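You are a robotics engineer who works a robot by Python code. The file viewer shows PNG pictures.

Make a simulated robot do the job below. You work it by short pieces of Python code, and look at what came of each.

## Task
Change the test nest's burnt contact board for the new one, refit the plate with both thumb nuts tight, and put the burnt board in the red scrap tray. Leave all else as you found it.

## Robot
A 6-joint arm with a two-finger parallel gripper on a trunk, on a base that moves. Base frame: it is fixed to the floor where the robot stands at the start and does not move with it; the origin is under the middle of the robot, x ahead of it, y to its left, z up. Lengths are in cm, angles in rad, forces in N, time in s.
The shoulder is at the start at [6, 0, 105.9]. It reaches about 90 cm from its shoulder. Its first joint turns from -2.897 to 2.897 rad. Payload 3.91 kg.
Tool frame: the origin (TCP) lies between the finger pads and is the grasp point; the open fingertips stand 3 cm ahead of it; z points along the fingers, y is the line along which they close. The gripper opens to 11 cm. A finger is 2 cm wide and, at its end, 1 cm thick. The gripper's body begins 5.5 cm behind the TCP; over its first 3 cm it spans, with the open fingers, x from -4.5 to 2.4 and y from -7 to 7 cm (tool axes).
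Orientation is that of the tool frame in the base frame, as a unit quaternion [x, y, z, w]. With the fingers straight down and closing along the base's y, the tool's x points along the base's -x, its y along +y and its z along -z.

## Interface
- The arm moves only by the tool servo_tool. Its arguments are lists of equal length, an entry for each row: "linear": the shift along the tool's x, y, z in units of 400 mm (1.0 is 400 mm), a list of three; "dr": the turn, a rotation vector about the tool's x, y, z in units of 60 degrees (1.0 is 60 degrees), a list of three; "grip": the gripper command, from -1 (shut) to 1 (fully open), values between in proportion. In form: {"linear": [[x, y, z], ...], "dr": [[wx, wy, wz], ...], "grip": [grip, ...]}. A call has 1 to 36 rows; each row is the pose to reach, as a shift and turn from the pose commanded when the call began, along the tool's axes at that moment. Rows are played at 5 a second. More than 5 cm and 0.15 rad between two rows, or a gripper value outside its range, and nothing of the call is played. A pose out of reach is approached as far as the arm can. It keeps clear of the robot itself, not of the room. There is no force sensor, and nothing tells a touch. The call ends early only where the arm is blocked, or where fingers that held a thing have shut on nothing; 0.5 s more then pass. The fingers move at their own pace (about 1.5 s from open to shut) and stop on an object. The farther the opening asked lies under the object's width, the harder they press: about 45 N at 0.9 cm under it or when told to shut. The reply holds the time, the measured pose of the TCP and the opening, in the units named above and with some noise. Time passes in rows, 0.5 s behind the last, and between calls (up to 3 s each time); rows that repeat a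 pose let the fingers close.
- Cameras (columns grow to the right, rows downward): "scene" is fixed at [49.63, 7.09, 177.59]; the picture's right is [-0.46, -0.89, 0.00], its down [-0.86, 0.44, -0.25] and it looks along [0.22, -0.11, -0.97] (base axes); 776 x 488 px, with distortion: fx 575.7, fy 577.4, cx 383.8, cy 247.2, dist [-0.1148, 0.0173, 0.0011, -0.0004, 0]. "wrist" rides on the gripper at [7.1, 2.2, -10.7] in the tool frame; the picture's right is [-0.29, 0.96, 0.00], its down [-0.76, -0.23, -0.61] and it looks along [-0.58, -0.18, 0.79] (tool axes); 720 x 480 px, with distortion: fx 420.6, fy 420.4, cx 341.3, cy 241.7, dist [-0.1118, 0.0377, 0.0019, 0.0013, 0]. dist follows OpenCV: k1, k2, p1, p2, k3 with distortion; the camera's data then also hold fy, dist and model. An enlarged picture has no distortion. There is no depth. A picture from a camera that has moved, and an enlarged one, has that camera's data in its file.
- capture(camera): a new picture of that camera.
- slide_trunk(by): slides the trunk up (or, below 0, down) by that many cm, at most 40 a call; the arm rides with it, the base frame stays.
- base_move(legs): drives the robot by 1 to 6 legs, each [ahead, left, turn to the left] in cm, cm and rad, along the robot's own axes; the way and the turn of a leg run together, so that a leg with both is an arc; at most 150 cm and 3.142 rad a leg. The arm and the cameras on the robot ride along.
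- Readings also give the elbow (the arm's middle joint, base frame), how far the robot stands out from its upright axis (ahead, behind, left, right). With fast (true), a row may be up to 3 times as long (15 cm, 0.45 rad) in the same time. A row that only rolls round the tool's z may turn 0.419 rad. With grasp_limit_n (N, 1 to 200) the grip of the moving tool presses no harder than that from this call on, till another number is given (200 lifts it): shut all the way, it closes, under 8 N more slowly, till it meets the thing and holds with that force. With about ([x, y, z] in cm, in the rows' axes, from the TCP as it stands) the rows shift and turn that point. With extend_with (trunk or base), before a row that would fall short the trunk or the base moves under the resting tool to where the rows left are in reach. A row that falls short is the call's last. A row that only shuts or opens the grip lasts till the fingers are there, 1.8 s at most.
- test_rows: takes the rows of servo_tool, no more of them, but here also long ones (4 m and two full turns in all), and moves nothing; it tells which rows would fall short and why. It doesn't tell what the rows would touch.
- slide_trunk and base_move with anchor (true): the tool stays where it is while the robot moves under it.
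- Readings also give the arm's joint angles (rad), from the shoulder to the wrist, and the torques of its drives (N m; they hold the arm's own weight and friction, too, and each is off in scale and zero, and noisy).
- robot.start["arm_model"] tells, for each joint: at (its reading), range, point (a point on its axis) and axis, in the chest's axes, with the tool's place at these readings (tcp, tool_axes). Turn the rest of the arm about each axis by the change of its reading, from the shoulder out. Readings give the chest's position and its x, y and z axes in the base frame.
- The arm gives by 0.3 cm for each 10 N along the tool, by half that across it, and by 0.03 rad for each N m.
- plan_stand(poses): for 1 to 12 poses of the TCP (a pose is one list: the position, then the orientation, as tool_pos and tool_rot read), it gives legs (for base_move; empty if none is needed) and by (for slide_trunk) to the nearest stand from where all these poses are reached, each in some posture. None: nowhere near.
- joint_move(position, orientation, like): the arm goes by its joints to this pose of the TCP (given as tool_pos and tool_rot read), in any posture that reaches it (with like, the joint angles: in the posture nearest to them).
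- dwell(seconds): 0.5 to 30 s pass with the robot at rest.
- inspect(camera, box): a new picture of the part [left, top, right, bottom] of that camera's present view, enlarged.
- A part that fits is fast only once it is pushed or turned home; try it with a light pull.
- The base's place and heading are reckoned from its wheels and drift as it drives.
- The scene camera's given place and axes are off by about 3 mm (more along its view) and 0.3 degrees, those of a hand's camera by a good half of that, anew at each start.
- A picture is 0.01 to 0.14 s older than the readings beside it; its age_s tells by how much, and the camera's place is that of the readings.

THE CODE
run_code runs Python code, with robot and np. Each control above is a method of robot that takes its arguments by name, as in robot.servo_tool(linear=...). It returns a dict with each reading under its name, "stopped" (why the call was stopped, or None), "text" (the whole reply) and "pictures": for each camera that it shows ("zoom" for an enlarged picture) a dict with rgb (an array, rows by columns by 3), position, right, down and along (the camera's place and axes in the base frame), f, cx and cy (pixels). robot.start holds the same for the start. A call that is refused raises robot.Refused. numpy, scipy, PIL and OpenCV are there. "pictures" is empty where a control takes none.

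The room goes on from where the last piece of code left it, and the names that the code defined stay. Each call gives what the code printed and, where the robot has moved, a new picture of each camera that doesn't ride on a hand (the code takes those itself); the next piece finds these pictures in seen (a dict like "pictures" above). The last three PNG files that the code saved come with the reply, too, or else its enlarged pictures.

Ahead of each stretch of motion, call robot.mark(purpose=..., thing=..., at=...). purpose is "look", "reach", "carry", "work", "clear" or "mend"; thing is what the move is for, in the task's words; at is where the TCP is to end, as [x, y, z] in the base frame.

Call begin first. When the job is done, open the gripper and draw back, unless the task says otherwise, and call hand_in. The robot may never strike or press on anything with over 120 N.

Request:
begin()

```text
The code runs in /workdir/runs/start0.
t: 0.0
tool_pos: [28.64, -33.79, 103.34]
tool_rot: [0.001, 1.0, -0.001, 0.0]
grip_width: 10.99
joint angles: [0.983, 0.4, 0.0, 1.602, 0.0, 1.138, -0.983]
joint torques: [0.6, -13.46, 0.23, -6.8, -0.03, 0.01, -0.15]
elbow: [12.12, -9.63, 140.39]
trunk travel left (down, up): [-49.9, 9.1]
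robot x, y, heading: [-0.41, -0.11, -0.0]
stands out: [34.0, 29.6, 29.6, 40.9]
chest position: [0.02, -0.05, 105.9]
chest axes: [[1.0, 0.0, -0.0002], [0.0, 1.0, 0.0003], [0.0002, -0.0003, 1.0]]
at 0 s; pictures: scene
```

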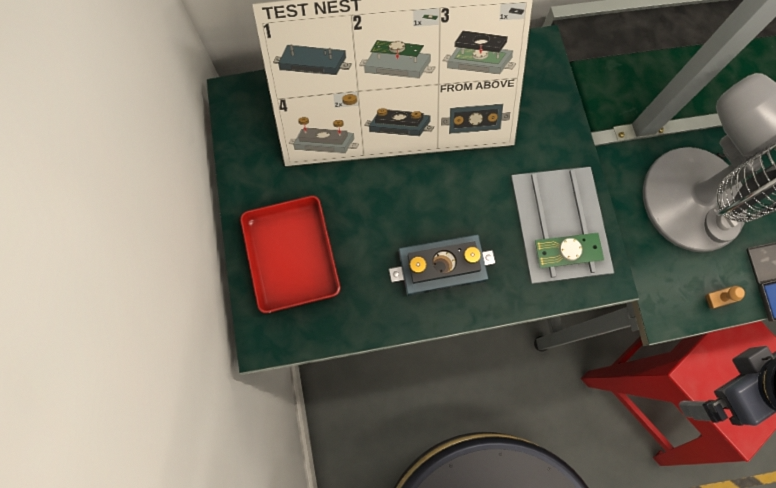

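```python
import json
s=robot.start
print({k:v for k,v in s.items() if k not in('pictures',)})
for k,v in s['pictures'].items(): print(k,{a:b for a,b in v.items() if a!='rgb'})
from PIL import Image
z1=robot.inspect(camera='scene',box=[245,0,535,175])
Image.fromarray(z1['pictures']['zoom']['rgb']).save('a.png')
z2=robot.inspect(camera='scene',box=[378,220,508,305])
Image.fromarray(z2['pictures']['zoom']['rgb']).save('b.png')
z3=robot.inspect(camera='scene',box=[480,160,670,290])
Image.fromarray(z3['pictures']['zoom']['rgb']).save('c.png')
print({a:b for a,b in z2['pictures']['zoom'].items() if a!='rgb'}, z2['pictures']['zoom']['rgb'].shape)
```

```text
{'stopped': None, 'text': 't: 0.0\ntool_pos: [28.64, -33.79, 103.34]\ntool_rot: [0.001, 1.0, -0.001, 0.0]\ngrip_width: 10.99\njoint angles: [0.983, 0.4, 0.0, 1.602, 0.0, 1.138, -0.983]\njoint torques: [0.6, -13.46, 0.23, -6.8, -0.03, 0.01, -0.15]\nelbow: [12.12, -9.63, 140.39]\ntrunk travel left (down, up): [-49.9, 9.1]\nrobot x, y, heading: [-0.41, -0.11, -0.0]\nstands out: [34.0, 29.6, 29.6, 40.9]\nchest position: [0.02, -0.05, 105.9]\nchest axes: [[1.0, 0.0, -0.0002], [0.0, 1.0, 0.0003], [0.0002, -0.0003, 1.0]]', 't': 0.0, 'tool_pos': [28.64, -33.79, 103.34], 'tool_rot': [0.001, 1.0, -0.001, 0.0], 'grip_width': 10.99, 'joint angles': [0.983, 0.4, 0.0, 1.602, 0.0, 1.138, -0.983], 'joint torques': [0.6, -13.46, 0.23, -6.8, -0.03, 0.01, -0.15], 'elbow': [12.12, -9.63, 140.39], 'trunk travel left (down, up)': [-49.9, 9.1], 'robot x, y, heading': [-0.41, -0.11, -0.0], 'stands out': [34.0, 29.6, 29.6, 40.9], 'chest position': [0.02, -0.05, 105.9], 'chest axes': [[1.0, 0.0, -0.0002], [0.0, 1.0, 0.0003], [0.0002, -0.0003, 1.0]], 'arm_model': {'at': [0.98227, 0.40003, 0.0, 1.60291, 0.0, 1.13865, -0.98227], 'range': [[-2.86234,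 2.86234], [-1.46608, 2.05949], [0.0, 0.0], [0.03491, 2.6529], [-2.86234, 2.86234], [-2.00713, 2.00713], [-3.00197, 3.00197]], 'point': [[5.98, 0.02, -16.55], [5.98, 0.03, 0.02], [8.34, -3.51, 10.08], [12.31, -9.45, 34.72], [17.03, -16.53, 27.49], [28.55, -33.79, 17.93], [28.55, -33.79, 10.93]], 'axis': [[0.0002, -0.0003, -1.0], [0.8318, 0.5551, 0.0], [0.0, 0.0, 0.0], [0.8318, 0.5551, 0.0], [0.5042, -0.7554, -0.4185], [0.8317, 0.5552, -0.0001], [0.0001, -0.0003, -1.0]], 'slides': [False, False, False, False, False, False, False], 'tcp': [28.55, -33.8, -2.57], 'tool_axes': [[-1.0, 0.0, -0.0001], [0.0, 1.0, -0.0003], [0.0001, -0.0003, -1.0]]}}
scene {'position': array([ 49.63,   7.09, 177.59]), 'right': array([-0.4558, -0.8901,  0.    ]), 'down': array([-0.8629,  0.4418, -0.2454]), 'along': array([ 0.2184, -0.1118, -0.9694]), 'f': 575.7, 'cx': 383.8, 'cy': 247.2, 'fy': 577.4, 'dist': array([-0.1148,  0.0173,  0.0011, -0.0004,  0.    ]), 'model': 'radial', 'age_s': 0.115}
wrist {'position': array([ 21.5 , -31.62, 113.91]), 'right': array([2.906e-01, 9.568e-01, 7.000e-04]), 'down': array([ 0.7606, -0.2315,  0.6065]), 'along': array([ 0.5805, -0.1758, -0.795 ]), 'f': 420.6, 'cx': 341.3, 'cy': 241.7, 'fy': 420.4, 'dist': array([-0.1118,  0.0377,  0.0019,  0.0013,  0.    ]), 'model': 'radial', 'age_s': 0.046}
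{'position': array([ 49.63,   7.09, 177.59]), 'right': array([-0.4558, -0.8901,  0.    ]), 'down': array([-0.8629,  0.4418, -0.2454]), 'along': array([ 0.2184, -0.1118, -0.9694]), 'f': 3288.8, 'cx': 47.2, 'cy': 156.0, 'age_s': 0.115} (487, 776, 3)
at 0 s; pictures: a.png, b.png, c.png
```

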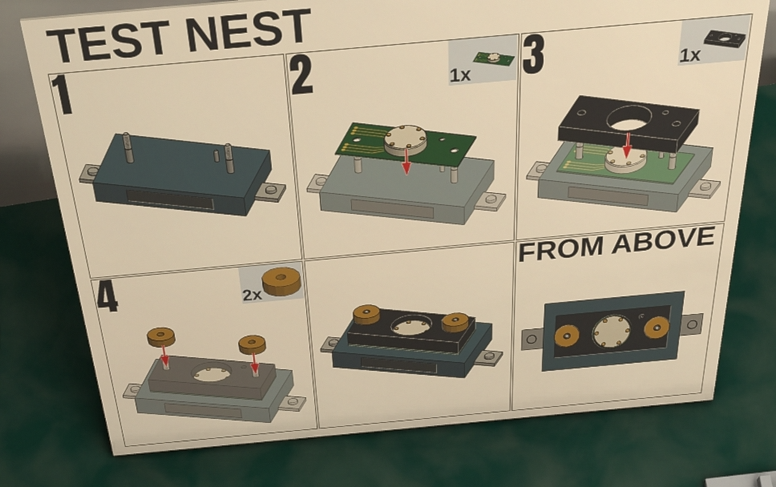

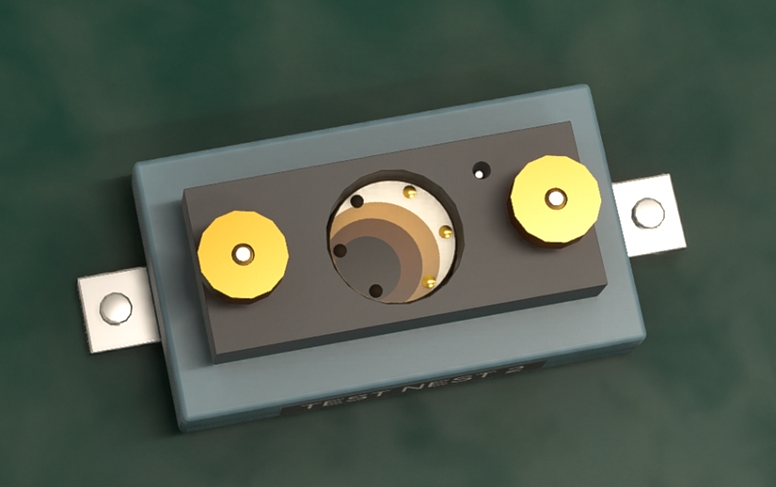

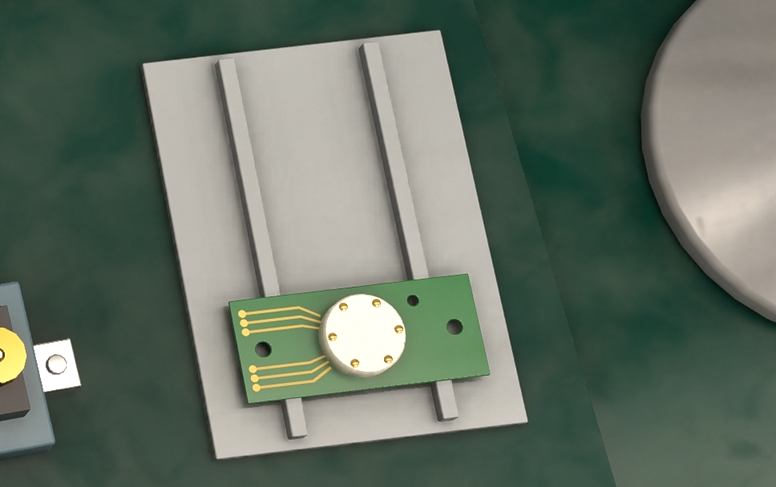

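```python
z1=robot.inspect(camera='scene',box=[255,15,445,100])
Image.fromarray(z1['pictures']['zoom']['rgb']).resize((1552,974)).save('a.png')
z1=robot.inspect(camera='scene',box=[420,5,540,85])
Image.fromarray(z1['pictures']['zoom']['rgb']).save('b.png')
w=robot.capture(camera='wrist')
Image.fromarray(w['pictures']['wrist']['rgb']).save('c.png')
print(w['text'])
w0=w
```

```text
taken
at 0 s; pictures: a.png, b.png, c.png
```

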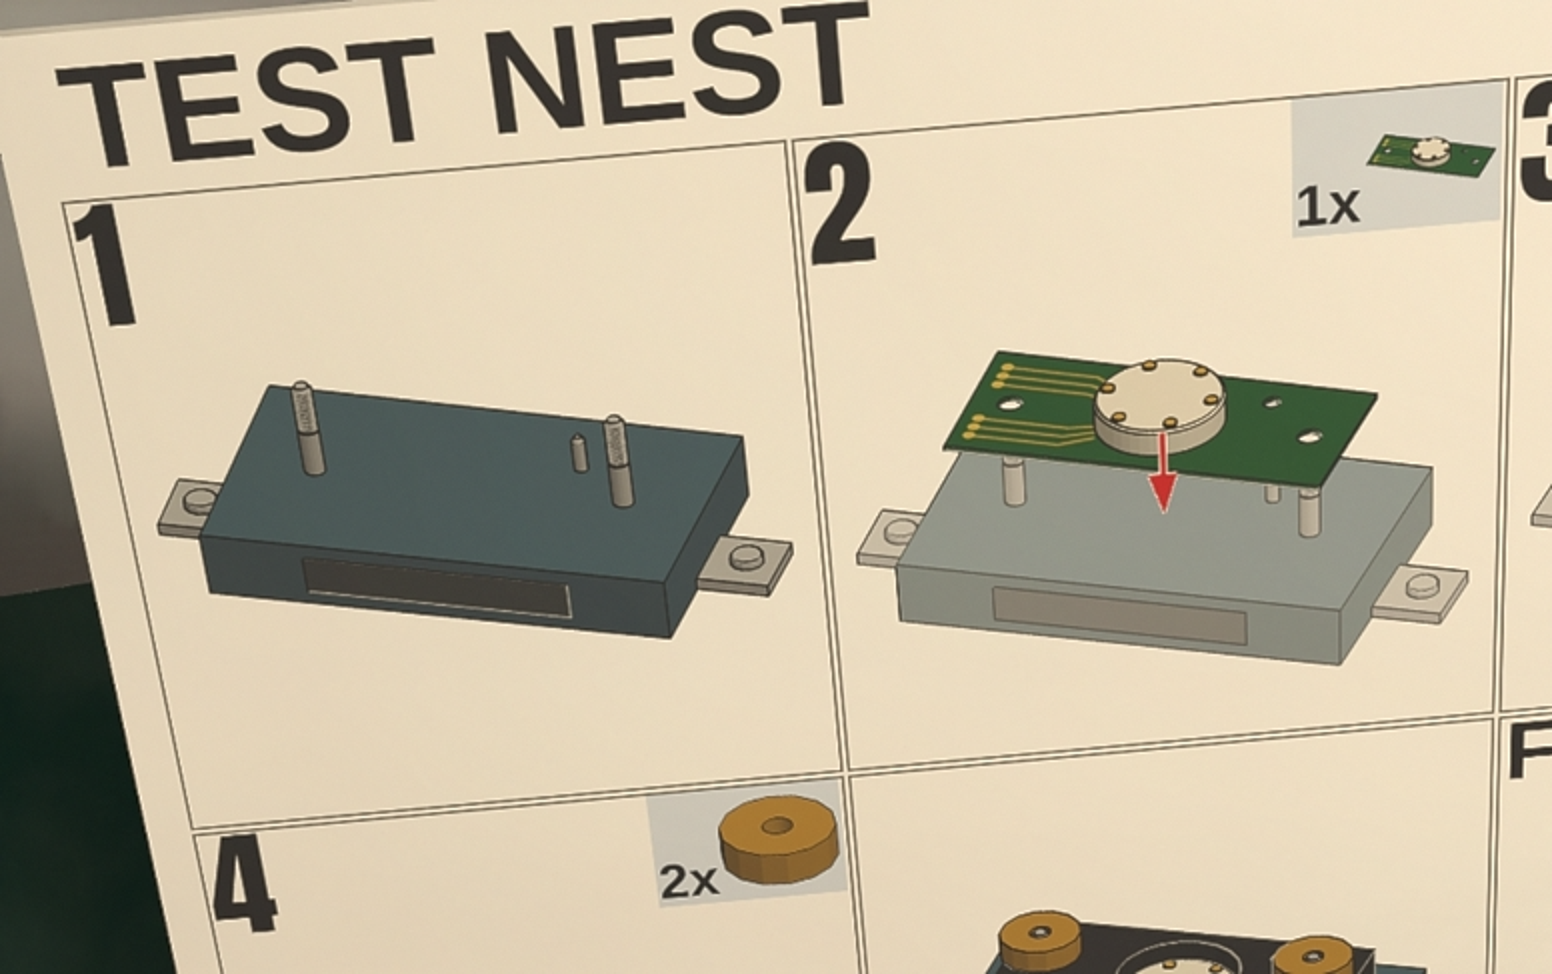

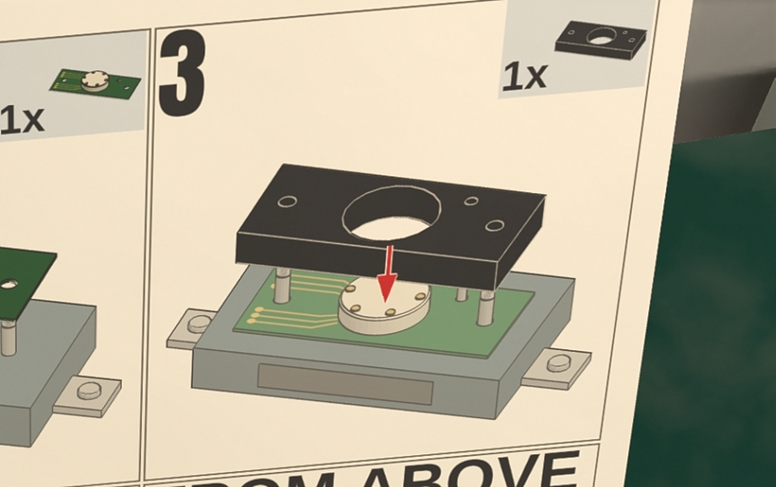

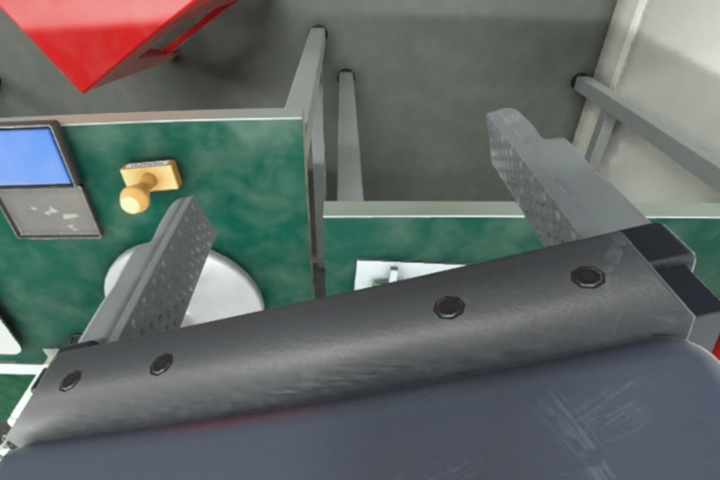

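```python
import cv2
from scipy.spatial.transform import Rotation as Rot
def ray(p,u,v):
    if 'dist' in p and p['dist'] is not None:
        K=np.array([[p['f'],0,p['cx']],[0,p.get('fy',p['f']),p['cy']],[0,0,1.]])
        xy=cv2.undistortPointsIter(np.array([[[u,v]]],float),K,np.array(p['dist'],float),None,None,(3,100,1e-9))[0,0]
    else: xy=[(u-p['cx'])/p['f'],(v-p['cy'])/p.get('fy',p['f'])]
    d=np.array(p['right'])*xy[0]+np.array(p['down'])*xy[1]+np.array(p['along'])
    return np.array(p['position'],float),d/np.linalg.norm(d)
def onz(p,u,v,z):
    o,d=ray(p,u,v); return o+d*(z-o[2])/d[2]
def proj(p,P):
    q=np.array(P,float)-p['position']; x=q@p['right']/(q@p['along']); y=q@p['down']/(q@p['along'])
    if 'dist' in p and p['dist'] is not None:
        k1,k2,p1,p2,k3=p['dist']; r2=x*x+y*y; f=1+k1*r2+k2*r2*r2+k3*r2**3
        x,y=x*f+2*p1*x*y+p2*(r2+2*x*x), y*f+p1*(r2+2*y*y)+2*p2*x*y
    return np.array([p['cx']+p['f']*x,p['cy']+p.get('fy',p['f'])*y])
def tri(obs):
    A=np.zeros((3,3));b=np.zeros(3);R=[ray(*o) for o in obs]
    for o,d in R:
        M=np.eye(3)-np.outer(d,d);A+=M;b+=M@o
    P=np.linalg.solve(A,b)
    return P,[round(float(np.linalg.norm(np.cross(P-o,d))),3) for o,d in R]
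np.set_printoptions(precision=3,suppress=True)
S0=robot.start['pictures']['scene']; W0=w0['pictures']['wrist']
ZR=z3['pictures']['zoom']; ZN=z2['pictures']['zoom']
zw=robot.inspect(camera='wrist',box=[320,190,480,300]); ZW=zw['pictures']['zoom']
Image.fromarray(ZW['rgb']).save('a.png')
print(tri([(ZR,527,421),(W0,357,261)]))
print(tri([(S0,737,293),(W0,134,200)]))
Image.fromarray(robot.capture(camera='scene')['pictures']['scene']['rgb']).resize((1552,976),Image.LANCZOS).save('b.png')
```

```text
(array([ 49.094, -38.209,  80.062]), [0.064, 0.064])
(array([ 35.312, -56.444,  80.519]), [0.014, 0.014])
at 0 s; pictures: a.png, b.png
```

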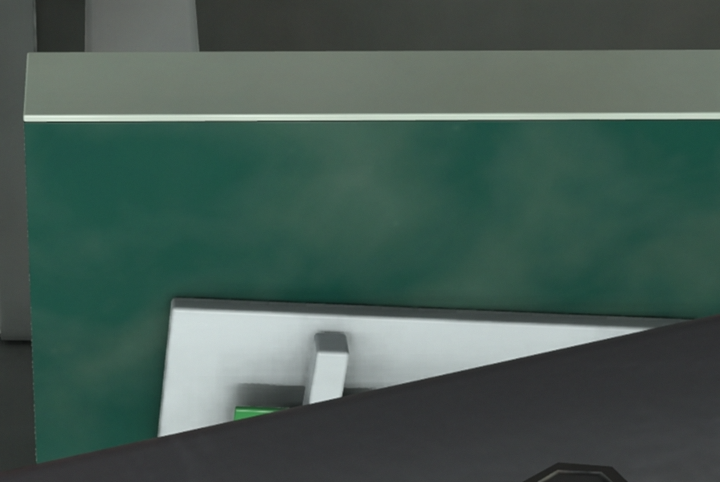

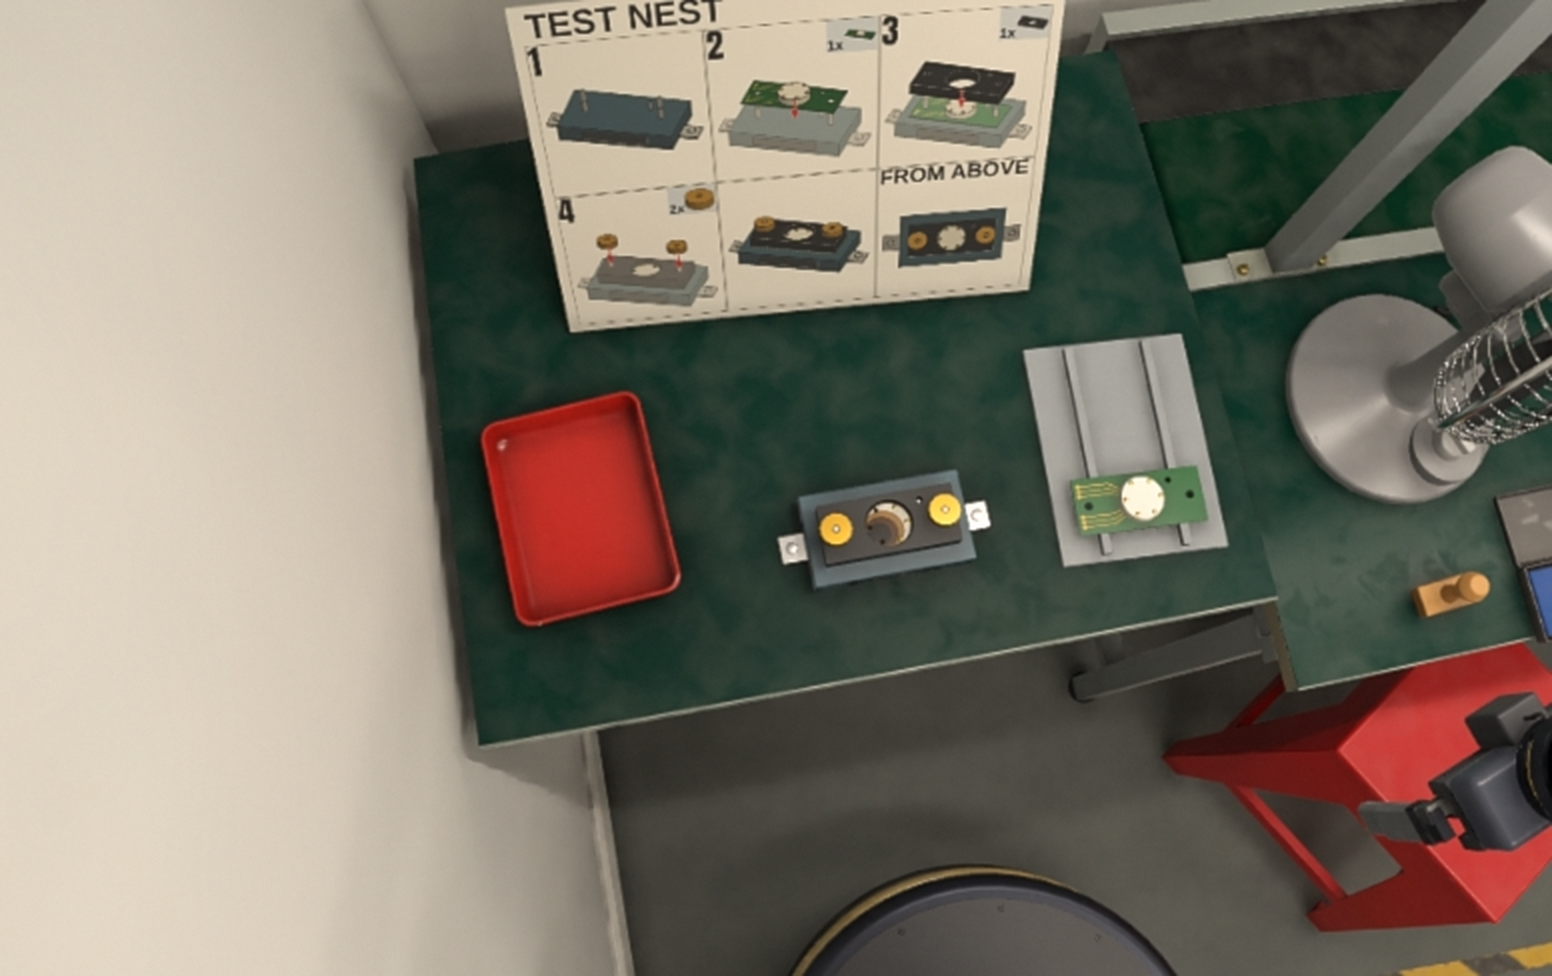

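```python
print(tri([(ZR,527,421),(ZW,172,306)]))
print('rail end',tri([(ZR,458,416),(ZW,316,351)]), tri([(ZR,441,418),(ZW,348,352)]))
print('board corner',tri([(ZR,490,375),(ZW,235,418)]))
for n,(u,v),z in [('nutL',(243,254),85),('nutR',(555,198),85),('pin',(479,174),84),
  ('plate',(184,189),84),('plate',(570,121),84),('plate',(607,284),84),('plate',(216,353),84),
  ('base',(134,163),82.5),('base',(589,84),82.5),('base',(645,335),82.5),('base',(181,420),82.5),
  ('nutLedge',(198,254),85),('nutLedge',(289,254),85)]:
    print(n,onz(ZN,u,v,z))
for n,(u,v),z in [('rack',(143,64),80),('rack',(440,31),80),('rack',(527,421),80),('rack',(217,458),80),
  ('hL',(263,350),81.2),('hR',(454,327),81.2),('pin',(413,300),81.2),('c',(229,301),81.2),('c',(468,274),81.2),('c',(490,375),81.2),('c',(249,404),81.2),
  ('rail',(225,59),81),('rail',(297,435),81),('rail',(370,43),81),('rail',(449,417),81)]:
    print(n,onz(ZR,u,v,z))
for n,(u,v),z in [('tray',(241,214),83),('tray',(318,195),83),('tray',(341,293),83),('tray',(261,314),83),('bench',(239,372),79.6),('bench',(638,299),79.6),('bench',(207,80),79.6),('sheet',(285,166),79.6),('sheet',(514,145),79.6)]:
    print(n,onz(S0,u,v,z))
```

```text
(array([ 49.078, -38.196,  79.963]), [0.009, 0.009])
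rail end (array([ 50.774, -35.072,  80.782]), [0.028, 0.028]) (array([ 51.062, -34.334,  80.74 ]), [0.038, 0.038])
board corner (array([ 51.774, -37.315,  81.345]), [0.11, 0.11])
nutL [65.324 -7.284 85.   ]
nutR [ 62.673 -16.101  85.   ]
pin [ 64.461 -14.723  84.   ]
plate [68.002 -6.815 84.   ]
plate [ 64.647 -17.885  84.   ]
plate [ 59.882 -16.439  84.   ]
plate [63.26 -5.37 84.  ]
base [69.682 -6.082 82.5  ]
base [ 65.629 -19.356  82.5  ]
base [ 58.201 -17.056  82.5  ]
base [62.185 -3.73  82.5  ]
nutLedge [65.915 -6.129 85.   ]
nutLedge [64.719 -8.464 85.   ]
rack [ 73.009 -31.055  80.   ]
rack [ 67.782 -45.104  80.   ]
rack [ 49.075 -38.169  80.   ]
rack [ 54.248 -24.153  80.   ]
hL [ 57.667 -28.364  81.2  ]
hR [ 54.501 -37.008  81.2  ]
pin [ 56.515 -35.983  81.2  ]
c [ 60.463 -28.164  81.2  ]
c [ 56.411 -39.005  81.2  ]
c [ 51.746 -37.265  81.2  ]
c [ 55.725 -26.428  81.2  ]
rail [ 71.16  -34.381  81.   ]
rail [ 53.433 -27.736  81.   ]
rail [ 68.63  -41.164  81.   ]
rail [ 50.914 -34.546  81.   ]
tray [87.493 15.506 83.   ]
tray [84.469  2.11  83.   ]
tray [67.212  6.088 83.   ]
tray [70.087 19.475 83.   ]
bench [63.59  27.334 79.6  ]
bench [ 43.02  -39.737  79.6  ]
bench [117.032  11.09   79.6  ]
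sheet [93.577  4.922 79.6  ]
sheet [ 78.071 -34.651  79.6  ]
at 0 s; pictures: none, as the robot has not moved
```

```python
print(w0.keys())
for i in range(4):
    p=robot.capture(camera='wrist')['pictures']['wrist']; print(p['position'],p['right'],p['along'])
R0=np.array([[-1,0,0],[0,1,0],[0,0,-1.]])
def Ryaw(y): return Rot.from_rotvec([0,0,y]).as_matrix()@R0
def quat(y): return list(Rot.from_matrix(Ryaw(y)).as_quat())
poses=[[62.7,-16.1,87]+quat(-0.29),[65.3,-7.3,87]+quat(-.29),[56,-32.7,84]+quat(-.35),[77.3,10.8,83.5]+quat(1.35),[77.3,10.8,92]+quat(1.35)]
print(robot.plan_stand(poses=poses))
print('stool leg',onz(S0,584,380,0),'bench2 corner',onz(S0,646,344,77),'bench leg',onz(S0,540,345,0),'wall foot',onz(S0,314,487,0),onz(S0,300,370,0))
```

```text
dict_keys(['stopped', 'text', 'taken', 'pictures'])
[ 21.5  -31.62 113.91] [0.291 0.957 0.001] [ 0.581 -0.176 -0.795]
[ 21.5  -31.62 113.91] [0.291 0.957 0.001] [ 0.581 -0.176 -0.795]
[ 21.5  -31.62 113.91] [0.291 0.957 0.001] [ 0.581 -0.176 -0.795]
[ 21.5  -31.62 113.91] [0.291 0.957 0.001] [ 0.581 -0.176 -0.795]
{'stopped': None, 'text': 'legs: [[15.0, 7.5, 0.0]]\nby: 0.0', 'legs': [[15.0, 7.5, 0.0]], 'by': 0.0, 'pictures': {}}
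stool leg [ 24.434 -48.959   0.   ] bench2 corner [ 35.349 -37.925  77.   ] bench leg [ 40.055 -42.166   0.   ] wall foot [34.581 37.795  0.   ] [67.085 26.772  0.   ]
at 0 s; pictures: scene
```

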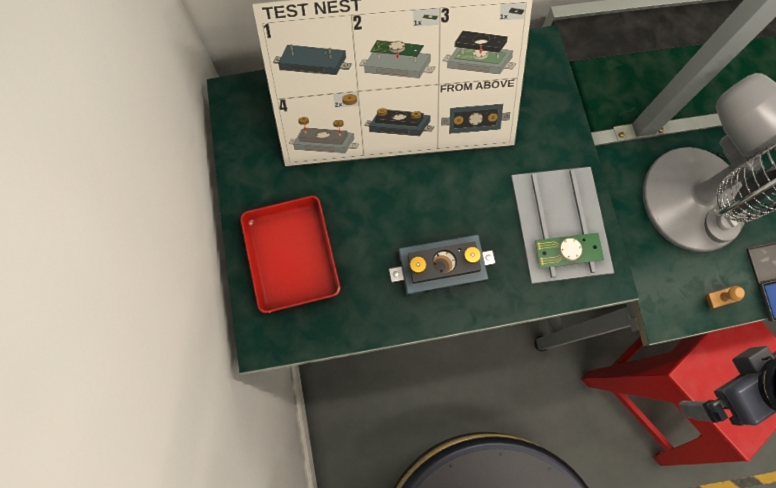

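```python
LOG=[]
class St: pass
C=St()
def yaw_of(Rm):
    M=Rm@R0.T; return np.arctan2(M[1,0],M[0,0])
def rd(r):
    Rm=Rot.from_quat(r['tool_rot']).as_matrix(); j=r['joint angles']
    y=yaw_of(Rm); yj=-(j[0]+j[6])+r['robot x, y, heading'][2]
    y+=2*np.pi*np.round((yj-y)/(2*np.pi))
    return np.array(r['tool_pos']),y,Rm
def show(r):
    p,y,Rm=rd(r)
    print('t',r['t'],'pos',p,'err',p-C.p,'yaw %.3f err %.3f'%(y,y-C.y),'z',Rm[:,2],'w',r['grip_width'],'stop',r['stopped'])
    print('   q',r['joint angles'],'tau',r['joint torques'])
def gcmd(w): return float(np.clip(2*w/11-1,-1,1))
def rows_of(path):
    lin=[];dr=[];g=[]
    for p,y,w in path:
        lin.append(list(C.R.T@(np.array(p,float)-C.p)/40))
        rv=Rot.from_matrix(C.R.T@Ryaw(y)).as_rotvec()
        dr.append(list(rv/(np.pi/3))); g.append(gcmd(w))
    return dict(linear=lin,dr=dr,grip=g)
def play(path,quiet=False,**kw):
    r=robot.servo_tool(**rows_of(path),**kw)
    C.p=np.array(path[-1][0],float);C.y=path[-1][1];C.w=path[-1][2];C.R=Ryaw(C.y);C.r=r
    LOG.append((C.p.copy(),C.y,C.w,{k:v for k,v in r.items() if k!='pictures'}))
    if not quiet or r['stopped']: show(r)
    if r['stopped']: print(r['text'])
    return r
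def seg(p,y=None,w=None,n=None,v=3.0,start=None,ease=True):
    p0,y0,w0=start if start is not None else (C.p,C.y,C.w)
    p=np.array(p,float); y=y0 if y is None else y; w=w0 if w is None else w
    if n is None: n=int(max(1,np.ceil(np.linalg.norm(p-p0)/v),np.ceil(abs(y-y0)/0.14)))
    return [(p0+(p-p0)*s,y0+(y-y0)*s,w0+(w-w0)*s) for s in np.arange(1,n+1)/n]
def cap(name=None,cam='wrist'):
    p=robot.capture(camera=cam)['pictures'][cam]
    if name: Image.fromarray(p['rgb']).save(name)
    return p
def zoom(box,name=None,cam='wrist'):
    p=robot.inspect(camera=cam,box=[int(round(b)) for b in box])['pictures']['zoom']
    if name: Image.fromarray(p['rgb']).save(name)
    return p
robot.mark(purpose='reach',thing='right thumb nut',at=[62.7,-16.1,87])
r=robot.base_move(legs=[[11,0,0]])
print(r['text'])
C.p,C.y,C.R=rd(r);C.w=11
```

```text
t: 1.2
tool_pos: [39.86, -33.88, 103.28]
tool_rot: [0.001, 1.0, -0.001, 0.0]
grip_width: 10.99
joint angles: [0.983, 0.4, 0.0, 1.604, 0.0, 1.14, -0.983]
joint torques: [0.08, -12.67, 0.27, -7.0, 0.02, -0.09, -0.14]
elbow: [23.74, -9.5, 140.5]
trunk travel left (down, up): [-49.9, 9.1]
robot x, y, heading: [11.35, -0.29, -0.001]
stands out: [33.8, 29.6, 29.6, 40.9]
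chest position: [11.29, -0.05, 105.85]
chest axes: [[1.0, 0.0008, 0.0006], [-0.0008, 1.0, 0.0002], [-0.0006, -0.0002, 1.0]]
at 1 s; pictures: scene
```

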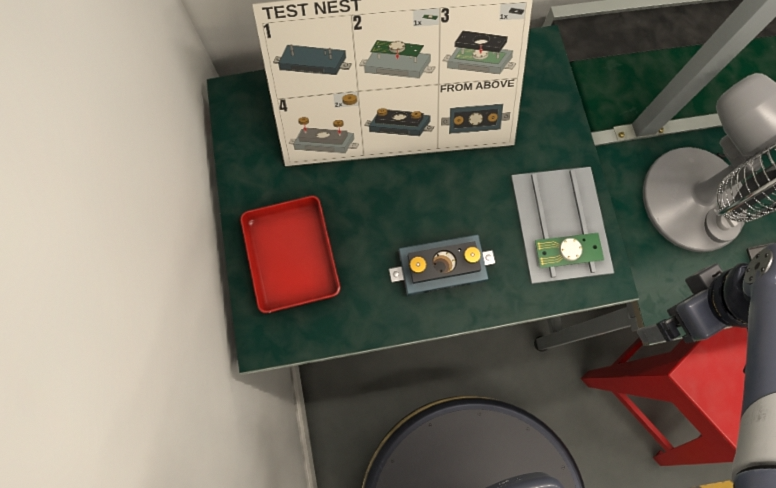

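```python
def rows_of(path):
    lin=[];dr=[];g=[]
    for p,y,w in path:
        lin.append([float(a) for a in C.R.T@(np.array(p,float)-C.p)/40])
        dr.append([0.,0.,float(-(y-C.y)/(np.pi/3))]); g.append(gcmd(w))
    return dict(linear=lin,dr=dr,grip=g)
W1=cap()
C.y=-0.001;C.R=Ryaw(C.y)
r=play(seg([60.5,-14.5,96.5],y=-0.9,w=6.0,n=8))
WA=cap('a.png')
```

```text
t 3.9 pos [ 60.63 -14.43  96.51] err [0.13 0.07 0.01] yaw -0.893 err 0.007 z [-0.004  0.002 -1.   ] w 6.02 stop None
   q [0.326, 0.616, 0.0, 1.51, 0.002, 1.019, 0.567] tau [1.14, -17.08, 0.17, -6.03, 0.04, 0.08, -0.2]
at 4 s; pictures: scene, a.png
```

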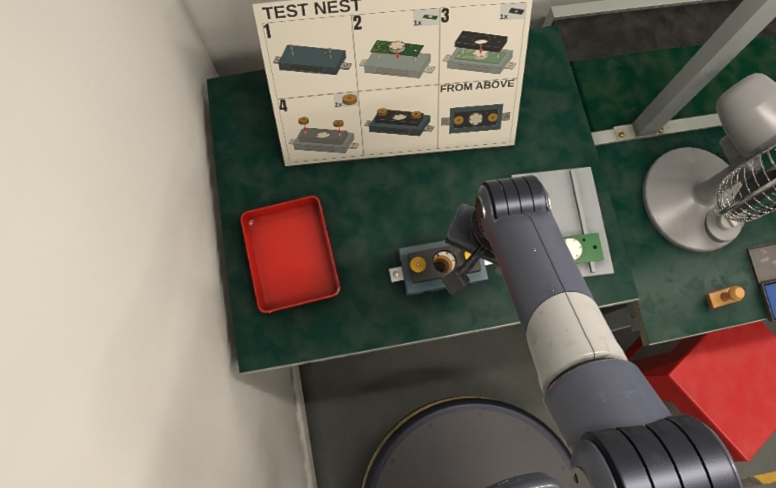

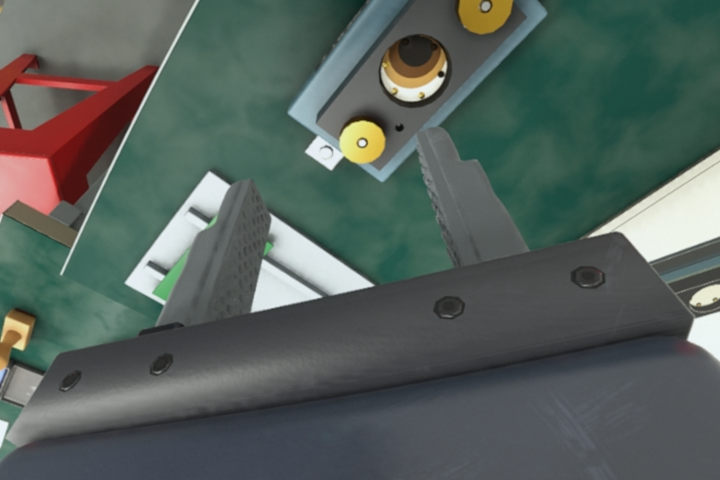

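```python
ZA1=zoom([280,0,560,187],'a.png')
ZA2=zoom([300,100,420,180],'b.png')
ZA3=zoom([430,0,550,80],'c.png')
print(tri([(WA,362,143),(ZN,555,198)]),tri([(WA,486,6),(ZN,243,254)]))
print(WA['position'],ZA1['position'])
rA=C.r
```

```text
(array([ 62.455, -15.773,  86.362]), [0.03, 0.03]) (array([65.429, -7.385, 84.681]), [0.071, 0.071])
[ 57.98  -7.56 107.29] [ 57.98  -7.56 107.29]
at 4 s; pictures: a.png, b.png, c.png
```

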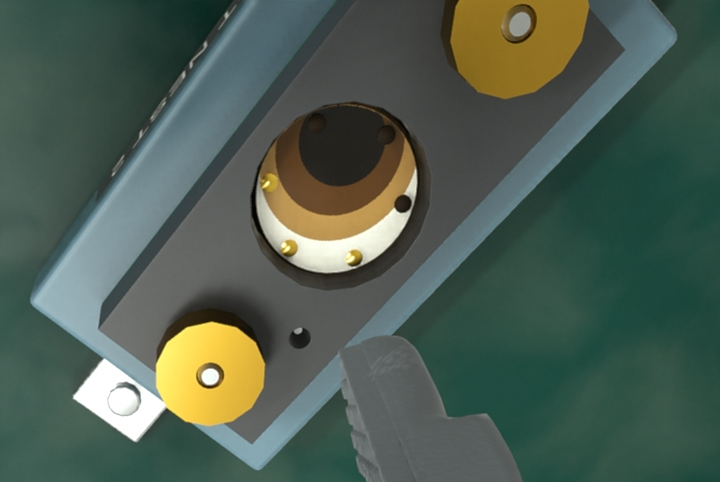

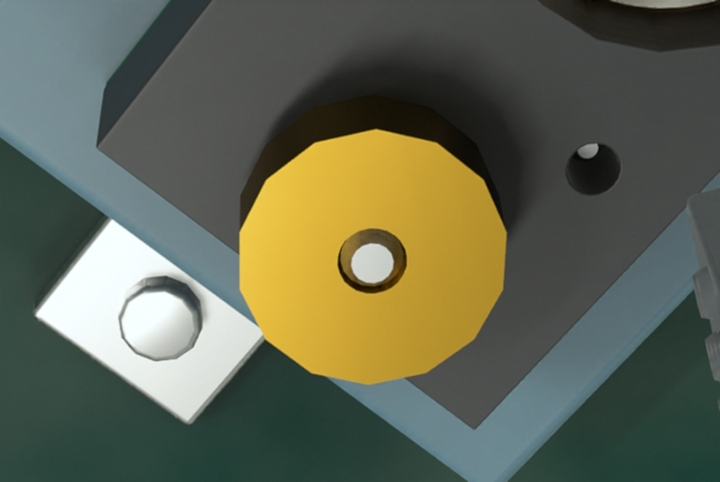

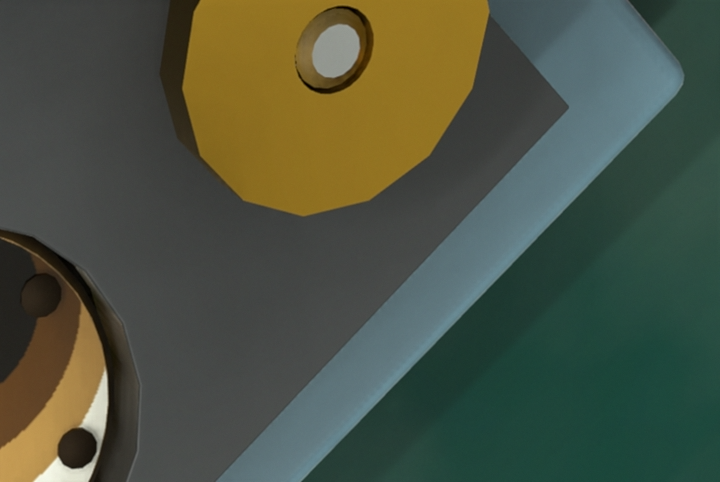

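```python
r=play(seg([62.0,-15.4,93.3],y=-2.0,w=5.2,n=8)); rB=r
WB=cap('a.png')
c=proj(WB,[62.6,-16,85]); print(c)
ZB2=zoom([c[0]-75,max(0,c[1]-50),c[0]+75,max(0,c[1]-50)+100],'b.png')
```

```text
t 6.0 pos [ 62.11 -15.21  93.24] err [ 0.11  0.19 -0.06] yaw -2.001 err -0.001 z [-0.001 -0.003 -1.   ] w 5.12 stop None
   q [0.33, 0.705, 0.0, 1.477, -0.002, 0.96, 1.674] tau [0.54, -18.63, 0.33, -5.92, 0.0, -0.1, -0.19]
[360.798 124.189]
at 6 s; pictures: scene, a.png, b.png
```

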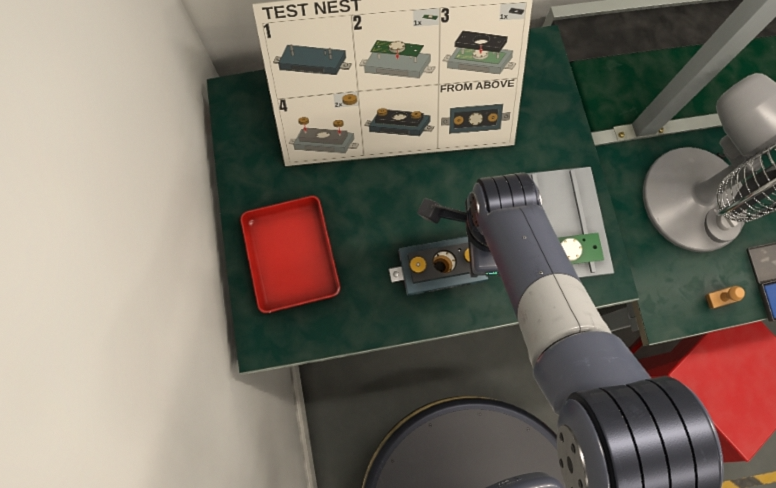

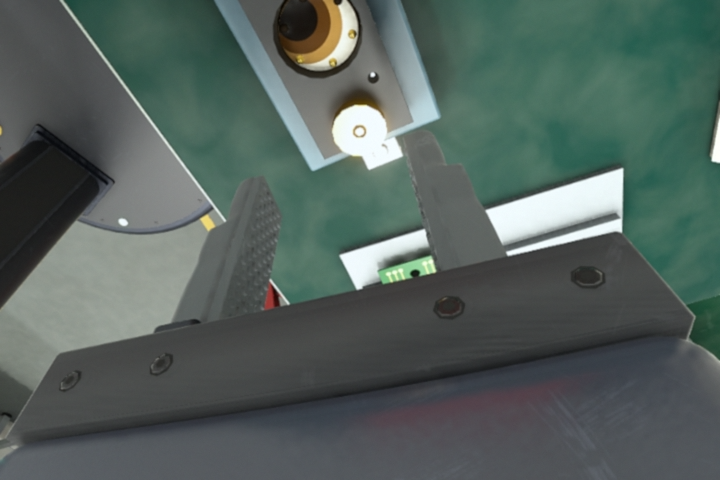

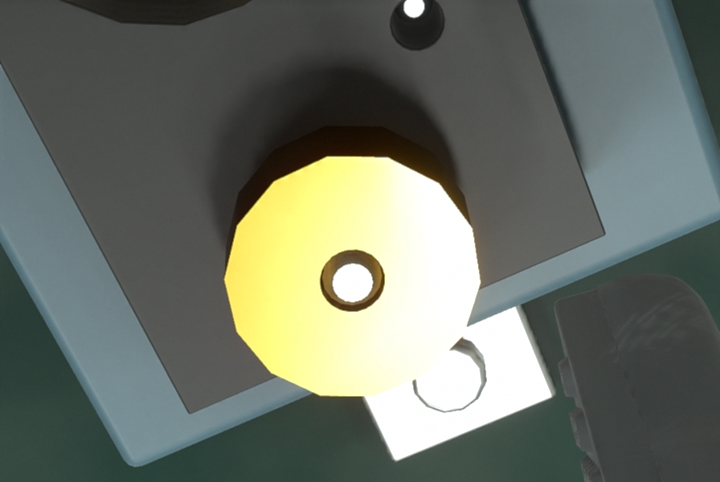

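```python
ZB1=zoom([200,0,470,180],'a.png')
print('studR',tri([(ZA2,372,263),(ZB2,353,283)]))
print('pin',tri([(ZA2,588,150),(ZB2,414,7)]))
print('pinhole',tri([(ZA2,593.5,168),(ZB2,417,24)]))
print('plate near R',tri([(ZA2,97,148),(ZB2,190,413)]))
print('plate far R',tri([(ZA2,475,429),(ZB2,605,234)]))
print('tab near',tri([(ZA2,35,316),(ZB2,396,460)]))
print('tab far',tri([(ZA2,190,424),(ZB2,554,395)]))
print('base near R',tri([(ZA1,32,303),(ZB2,133,466)]))
print('rack near L',tri([(WA,210,171),(WB,340,255)]))
```

```text
studR (array([ 62.538, -15.955,  85.916]), [0.006, 0.006])
pin (array([ 64.388, -14.779,  84.167]), [0.012, 0.012])
pinhole (array([ 64.378, -14.778,  84.667]), [0.003, 0.003])
plate near R (array([ 59.919, -16.378,  84.601]), [0.009, 0.009])
plate far R (array([ 64.514, -17.714,  84.645]), [0.011, 0.011])
tab near (array([ 60.231, -19.868,  81.129]), [0.015, 0.015])
tab far (array([ 62.359, -20.438,  81.235]), [0.013, 0.013])
base near R (array([ 58.308, -17.018,  82.9  ]), [0.004, 0.004])
rack near L (array([ 54.469, -23.66 ,  81.224]), [0.018, 0.018])
at 6 s; pictures: a.png
```

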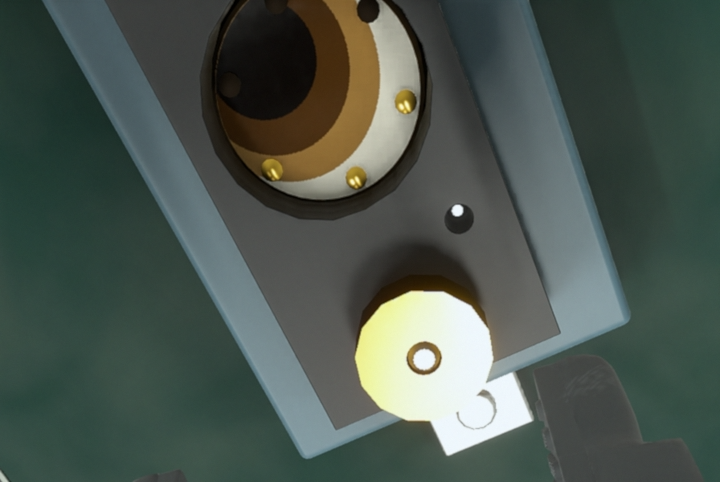

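```python
def flats(p,pts,z,cen=None):
    P=np.array([onz(p,u,v,z) for u,v in pts])
    A=np.c_[2*P[:,:2],np.ones(len(P))]; s=np.linalg.lstsq(A,(P[:,:2]**2).sum(1),rcond=None)[0]
    c=s[:2]; rad=np.sqrt(s[2]+c@c)
    a=np.arctan2(P[:,1]-c[1],P[:,0]-c[0])
    m=np.exp(14j*a).mean()
    return c,rad,np.degrees(a),abs(m),np.angle(m)/14
print(flats(ZB2,[(329,156),(389,157),(440,183),(472,229),(480,284),(316,395),(270,372),(237,331),(224,280),(236,226),(274,181)],85.8))
o=flats(ZA2,[(376,129),(437,141),(483,178),(507,230),(501,289),(473,340),(425,373),(369,384),(311,371),(267,336),(240,286),(241,229),(269,177),(316,141)],85.8);print(o)
av=o[4]; st=2*np.pi/14
# closing direction angle = yaw+pi/2 ; flat normal = av+st/2
print([round(av+st/2-np.pi/2+k*st,3) for k in range(-6,0)])
```

```text
(array([ 62.521, -15.967]), np.float64(1.262956462174305), array([  60.134,   34.179,    8.873,  -16.83 ,  -43.004, -146.903,
       -171.273,  163.362,  138.191,  112.579,   86.349]), np.float64(0.9891024520082613), np.float64(0.15407096298519754))
(array([ 62.559, -15.977]), np.float64(1.2597236825686666), array([ 112.383,   86.501,   61.064,   35.493,    8.559,  -17.676,
        -43.174,  -68.024,  -94.353, -120.055, -146.238, -172.017,
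        162.263,  137.533]), np.float64(0.9881572322200639), np.float64(0.15240227323834915))
[np.float64(-3.887), np.float64(-3.438), np.float64(-2.989), np.float64(-2.54), np.float64(-2.092), np.float64(-1.643)]
at 6 s; pictures: none, as the robot has not moved
```

```python
C.p=C.p+np.array([0.11,0.12,-0.02])
r=play(seg([62.54,-15.96,90.3],y=-2.989,w=4.2,n=7)); rC=r
WC=cap('a.png')
c=proj(WC,[62.54,-15.96,85.9]); print(c)
ZC2=zoom([c[0]-105,c[1]-70,c[0]+105,c[1]+70],'b.png')
ZC1=zoom([40,0,340,200],'c.png')
```

```text
t 8.0 pos [ 62.48 -16.07  90.35] err [-0.06 -0.11  0.05] yaw -2.983 err 0.006 z [-0.002  0.002 -1.   ] w 4.31 stop None
   q [0.342, 0.775, 0.0, 1.464, -0.002, 0.906, 2.646] tau [0.33, -19.22, 0.28, -5.68, -0.03, 0.05, -0.21]
[343.988 156.514]
at 8 s; pictures: scene, a.png, b.png, c.png
```

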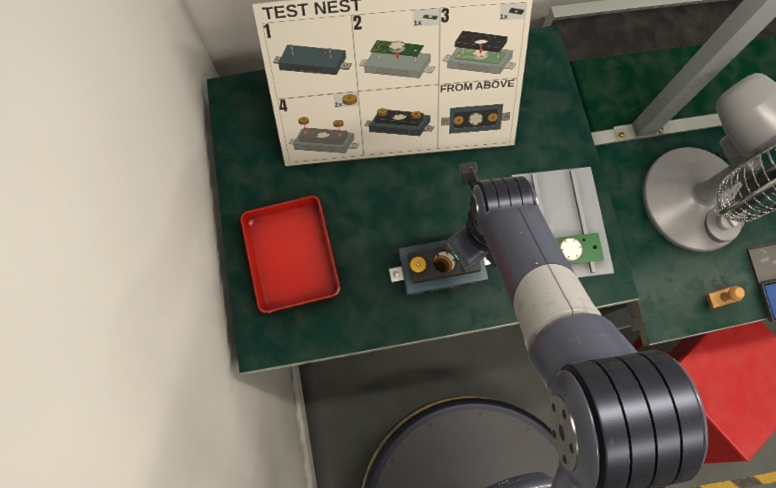

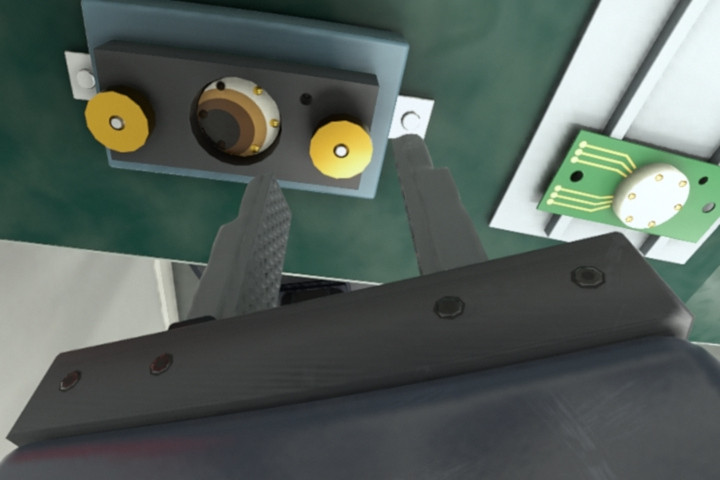

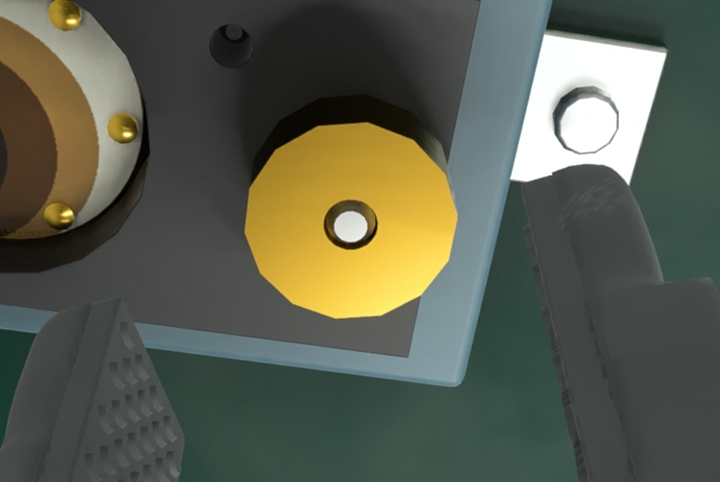

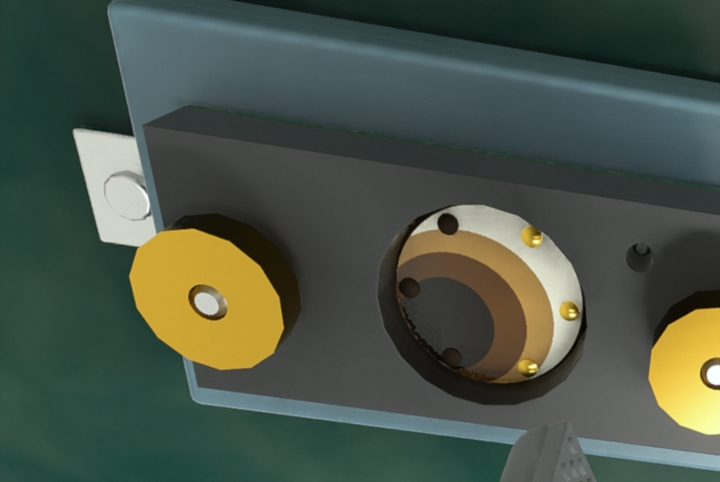

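```python
ZC3=zoom([480,100,720,260],'a.png')
for W,r in((W0,robot.start),(WA,rA),(WB,rB),(WC,rC)):
    p,y,Rm=rd(r)
    print(Rm.T@(W['position']-p),Rm.T@W['right'],Rm.T@W['down'],Rm.T@W['along'])
AM=robot.start['arm_model']
def fk(r):
    q=np.array(r['joint angles']); T=np.eye(4)
    for i in range(7):
        a=np.array(AM['axis'][i]);
        if not a.any(): continue
        Rm=Rot.from_rotvec(a/np.linalg.norm(a)*(q[i]-AM['at'][i])).as_matrix(); pt=np.array(AM['point'][i])
        M=np.eye(4);M[:3,:3]=Rm;M[:3,3]=pt-Rm@pt;T=T@M
    p=T[:3,:3]@AM['tcp']+T[:3,3]; Rm=T[:3,:3]@np.array(AM['tool_axes']).T
    return p+np.array([11.29,-0.05,105.88]),Rm
for l in LOG: print(l[0],l[3]['tool_pos'],fk(l[3])[0],l[3]['chest position'],l[3]['chest axes'][2])
print('studR',tri([(ZA2,372,263),(ZB2,353,283),(ZC2,351,226)]))
print(repr(WC['position']),[float(a) for a in WC['right']],[float(a) for a in WC['position']])
ZCL=zoom([220,155,340,235],'b.png');ZCR=zoom([360,115,480,195],'c.png')
```

```text
[  7.144   2.135 -10.574] [-0.289  0.957 -0.003] [-0.761 -0.231 -0.606] [-0.581 -0.173  0.795]
[  7.053   2.223 -10.758] [-0.291  0.957 -0.001] [-0.76  -0.231 -0.608] [-0.582 -0.176  0.794]
[  7.046   2.095 -10.868] [-0.289  0.957  0.001] [-0.76  -0.229 -0.608] [-0.582 -0.176  0.794]
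[  7.236   1.914 -10.737] [-0.292  0.956 -0.004] [-0.757 -0.234 -0.61 ] [-0.584 -0.175  0.793]
[ 60.5 -14.5  96.5] [60.63, -14.43, 96.51] [ 60.357 -14.559  96.593] [11.48, -0.13, 106.0] [0.0007, 0.0001, 1.0]
[ 62.  -15.4  93.3] [62.11, -15.21, 93.24] [ 61.797 -15.311  93.34 ] [11.48, -0.13, 106.0] [0.0008, 0.0001, 1.0]
[ 62.54 -15.96  90.3 ] [62.48, -16.07, 90.35] [ 62.258 -16.07   90.343] [11.49, -0.14, 106.0] [0.0009, 0.0, 1.0]
studR (array([ 62.593, -15.959,  85.768]), [0.062, 0.093, 0.146])
array([ 69.95, -16.84, 101.07]) [-0.1374, -0.9905, 0.0027] [69.95, -16.84, 101.07]
at 8 s; pictures: a.png, b.png, c.png
```

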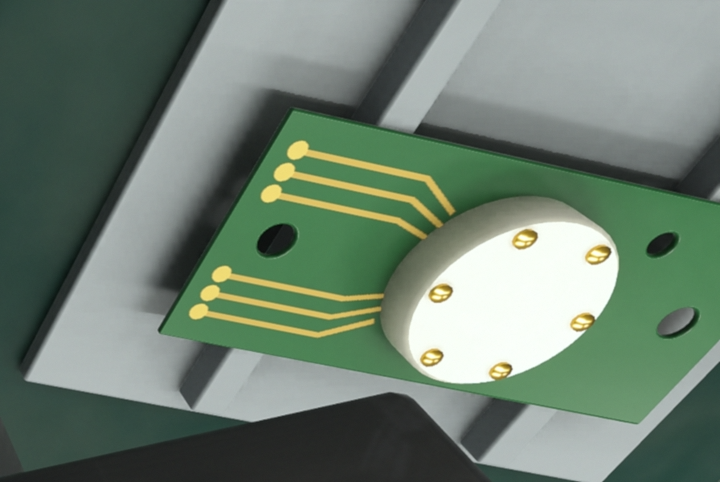

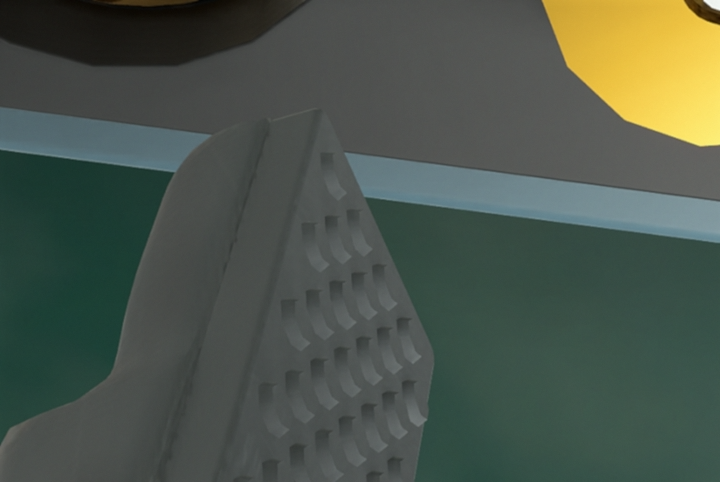

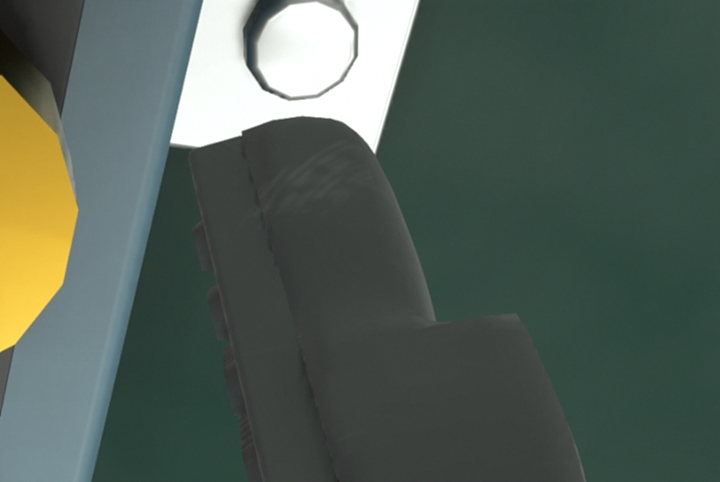

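```python
def camR(W):
    M=np.c_[W['right'],W['down'],W['along']]; u,_,vt=np.linalg.svd(M); return u@vt
Ms=[rd(r)[2].T@camR(W) for W,r in((W0,robot.start),(WA,rA),(WB,rB),(WC,rC))]
print(Rot.from_matrix(Ms).mean().as_matrix().T)
RTC=np.array(AM['tool_axes'])@np.array(robot.start['chest axes'])@camR(W0)
u,_,vt=np.linalg.svd(RTC);RTC=u@vt
print(RTC.T)
TTC=np.array([7.1,2.16,-10.7])
def tcp_cam(W):
    Rm=camR(W)@RTC.T; return W['position']-Rm@TTC,Rm
np.set_printoptions(precision=4,suppress=True)
for W in (W0,W1,WA,WB,WC):
    p,Rm=tcp_cam(W); print(p,round(yaw_of(Rm),4),Rm[:,2])
for l in LOG:
    p,Rm=fk(l[3]); print(l[0],l[1],p,round(yaw_of(Rm),4),Rm[:,2])
print(fk(robot.start)[0]-[11.29,-0.05,105.88]+np.array(robot.start['chest position']))
```

```text
[[-0.29   0.957 -0.002]
 [-0.76  -0.231 -0.608]
 [-0.582 -0.175  0.794]]
[[-0.291  0.957 -0.001]
 [-0.761 -0.231 -0.607]
 [-0.581 -0.176  0.795]]
[ 28.5989 -33.78   103.2093] 0.0 [-0.0001 -0.     -1.    ]
[ 40.0086 -33.7239 103.2745] 0.0007 [ 0.0007  0.0001 -1.    ]
[ 60.7113 -14.4418  96.578 ] -0.8934 [-0.0033  0.0004 -1.    ]
[ 62.0127 -15.2449  93.4229] -1.9994 [-0.003  -0.0033 -1.    ]
[ 62.5305 -15.829   90.4166] -2.9845 [-0.0065 -0.0011 -1.    ]
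[ 60.5 -14.5  96.5] -0.9 [ 60.3569 -14.5592  96.5931] -0.894 [-0.0026  0.0024 -1.    ]
[ 62.  -15.4  93.3] -2.0 [ 61.7972 -15.3113  93.3396] -2.0028 [-0.0008 -0.0018 -1.    ]
[ 62.54 -15.96  90.3 ] -2.989 [ 62.2584 -16.0701  90.3432] -2.9867 [-0.0036 -0.0007 -1.    ]
[ 28.5715 -33.9059 103.3579]
at 8 s; pictures: none, as the robot has not moved
```

```python
def crop(p,c,h=20,s=10):
    im=Image.fromarray(p['rgb']); x0,y0=int(c[0])-h,int(c[1])-h
    return im.crop((x0,y0,x0+2*h,y0+2*h)).resize((2*h*s,2*h*s),Image.BICUBIC)
def sheet(ims,name,cols=3):
    w,h=ims[0].size; rows=(len(ims)+cols-1)//cols
    S=Image.new('RGB',(w*cols,h*rows))
    for i,m in enumerate(ims): S.paste(m,((i%cols)*w,(i//cols)*h))
    S.save(name)
sheet([crop(W0,(192,197)),crop(W0,(214,234)),crop(W0,(488,114)),crop(WA,(252,180)),crop(WA,(270,217)),crop(WA,(418,133))],'a.png')
ZC4=zoom([330,20,450,100],'b.png')
```

```text
at 8 s; pictures: a.png, b.png
```

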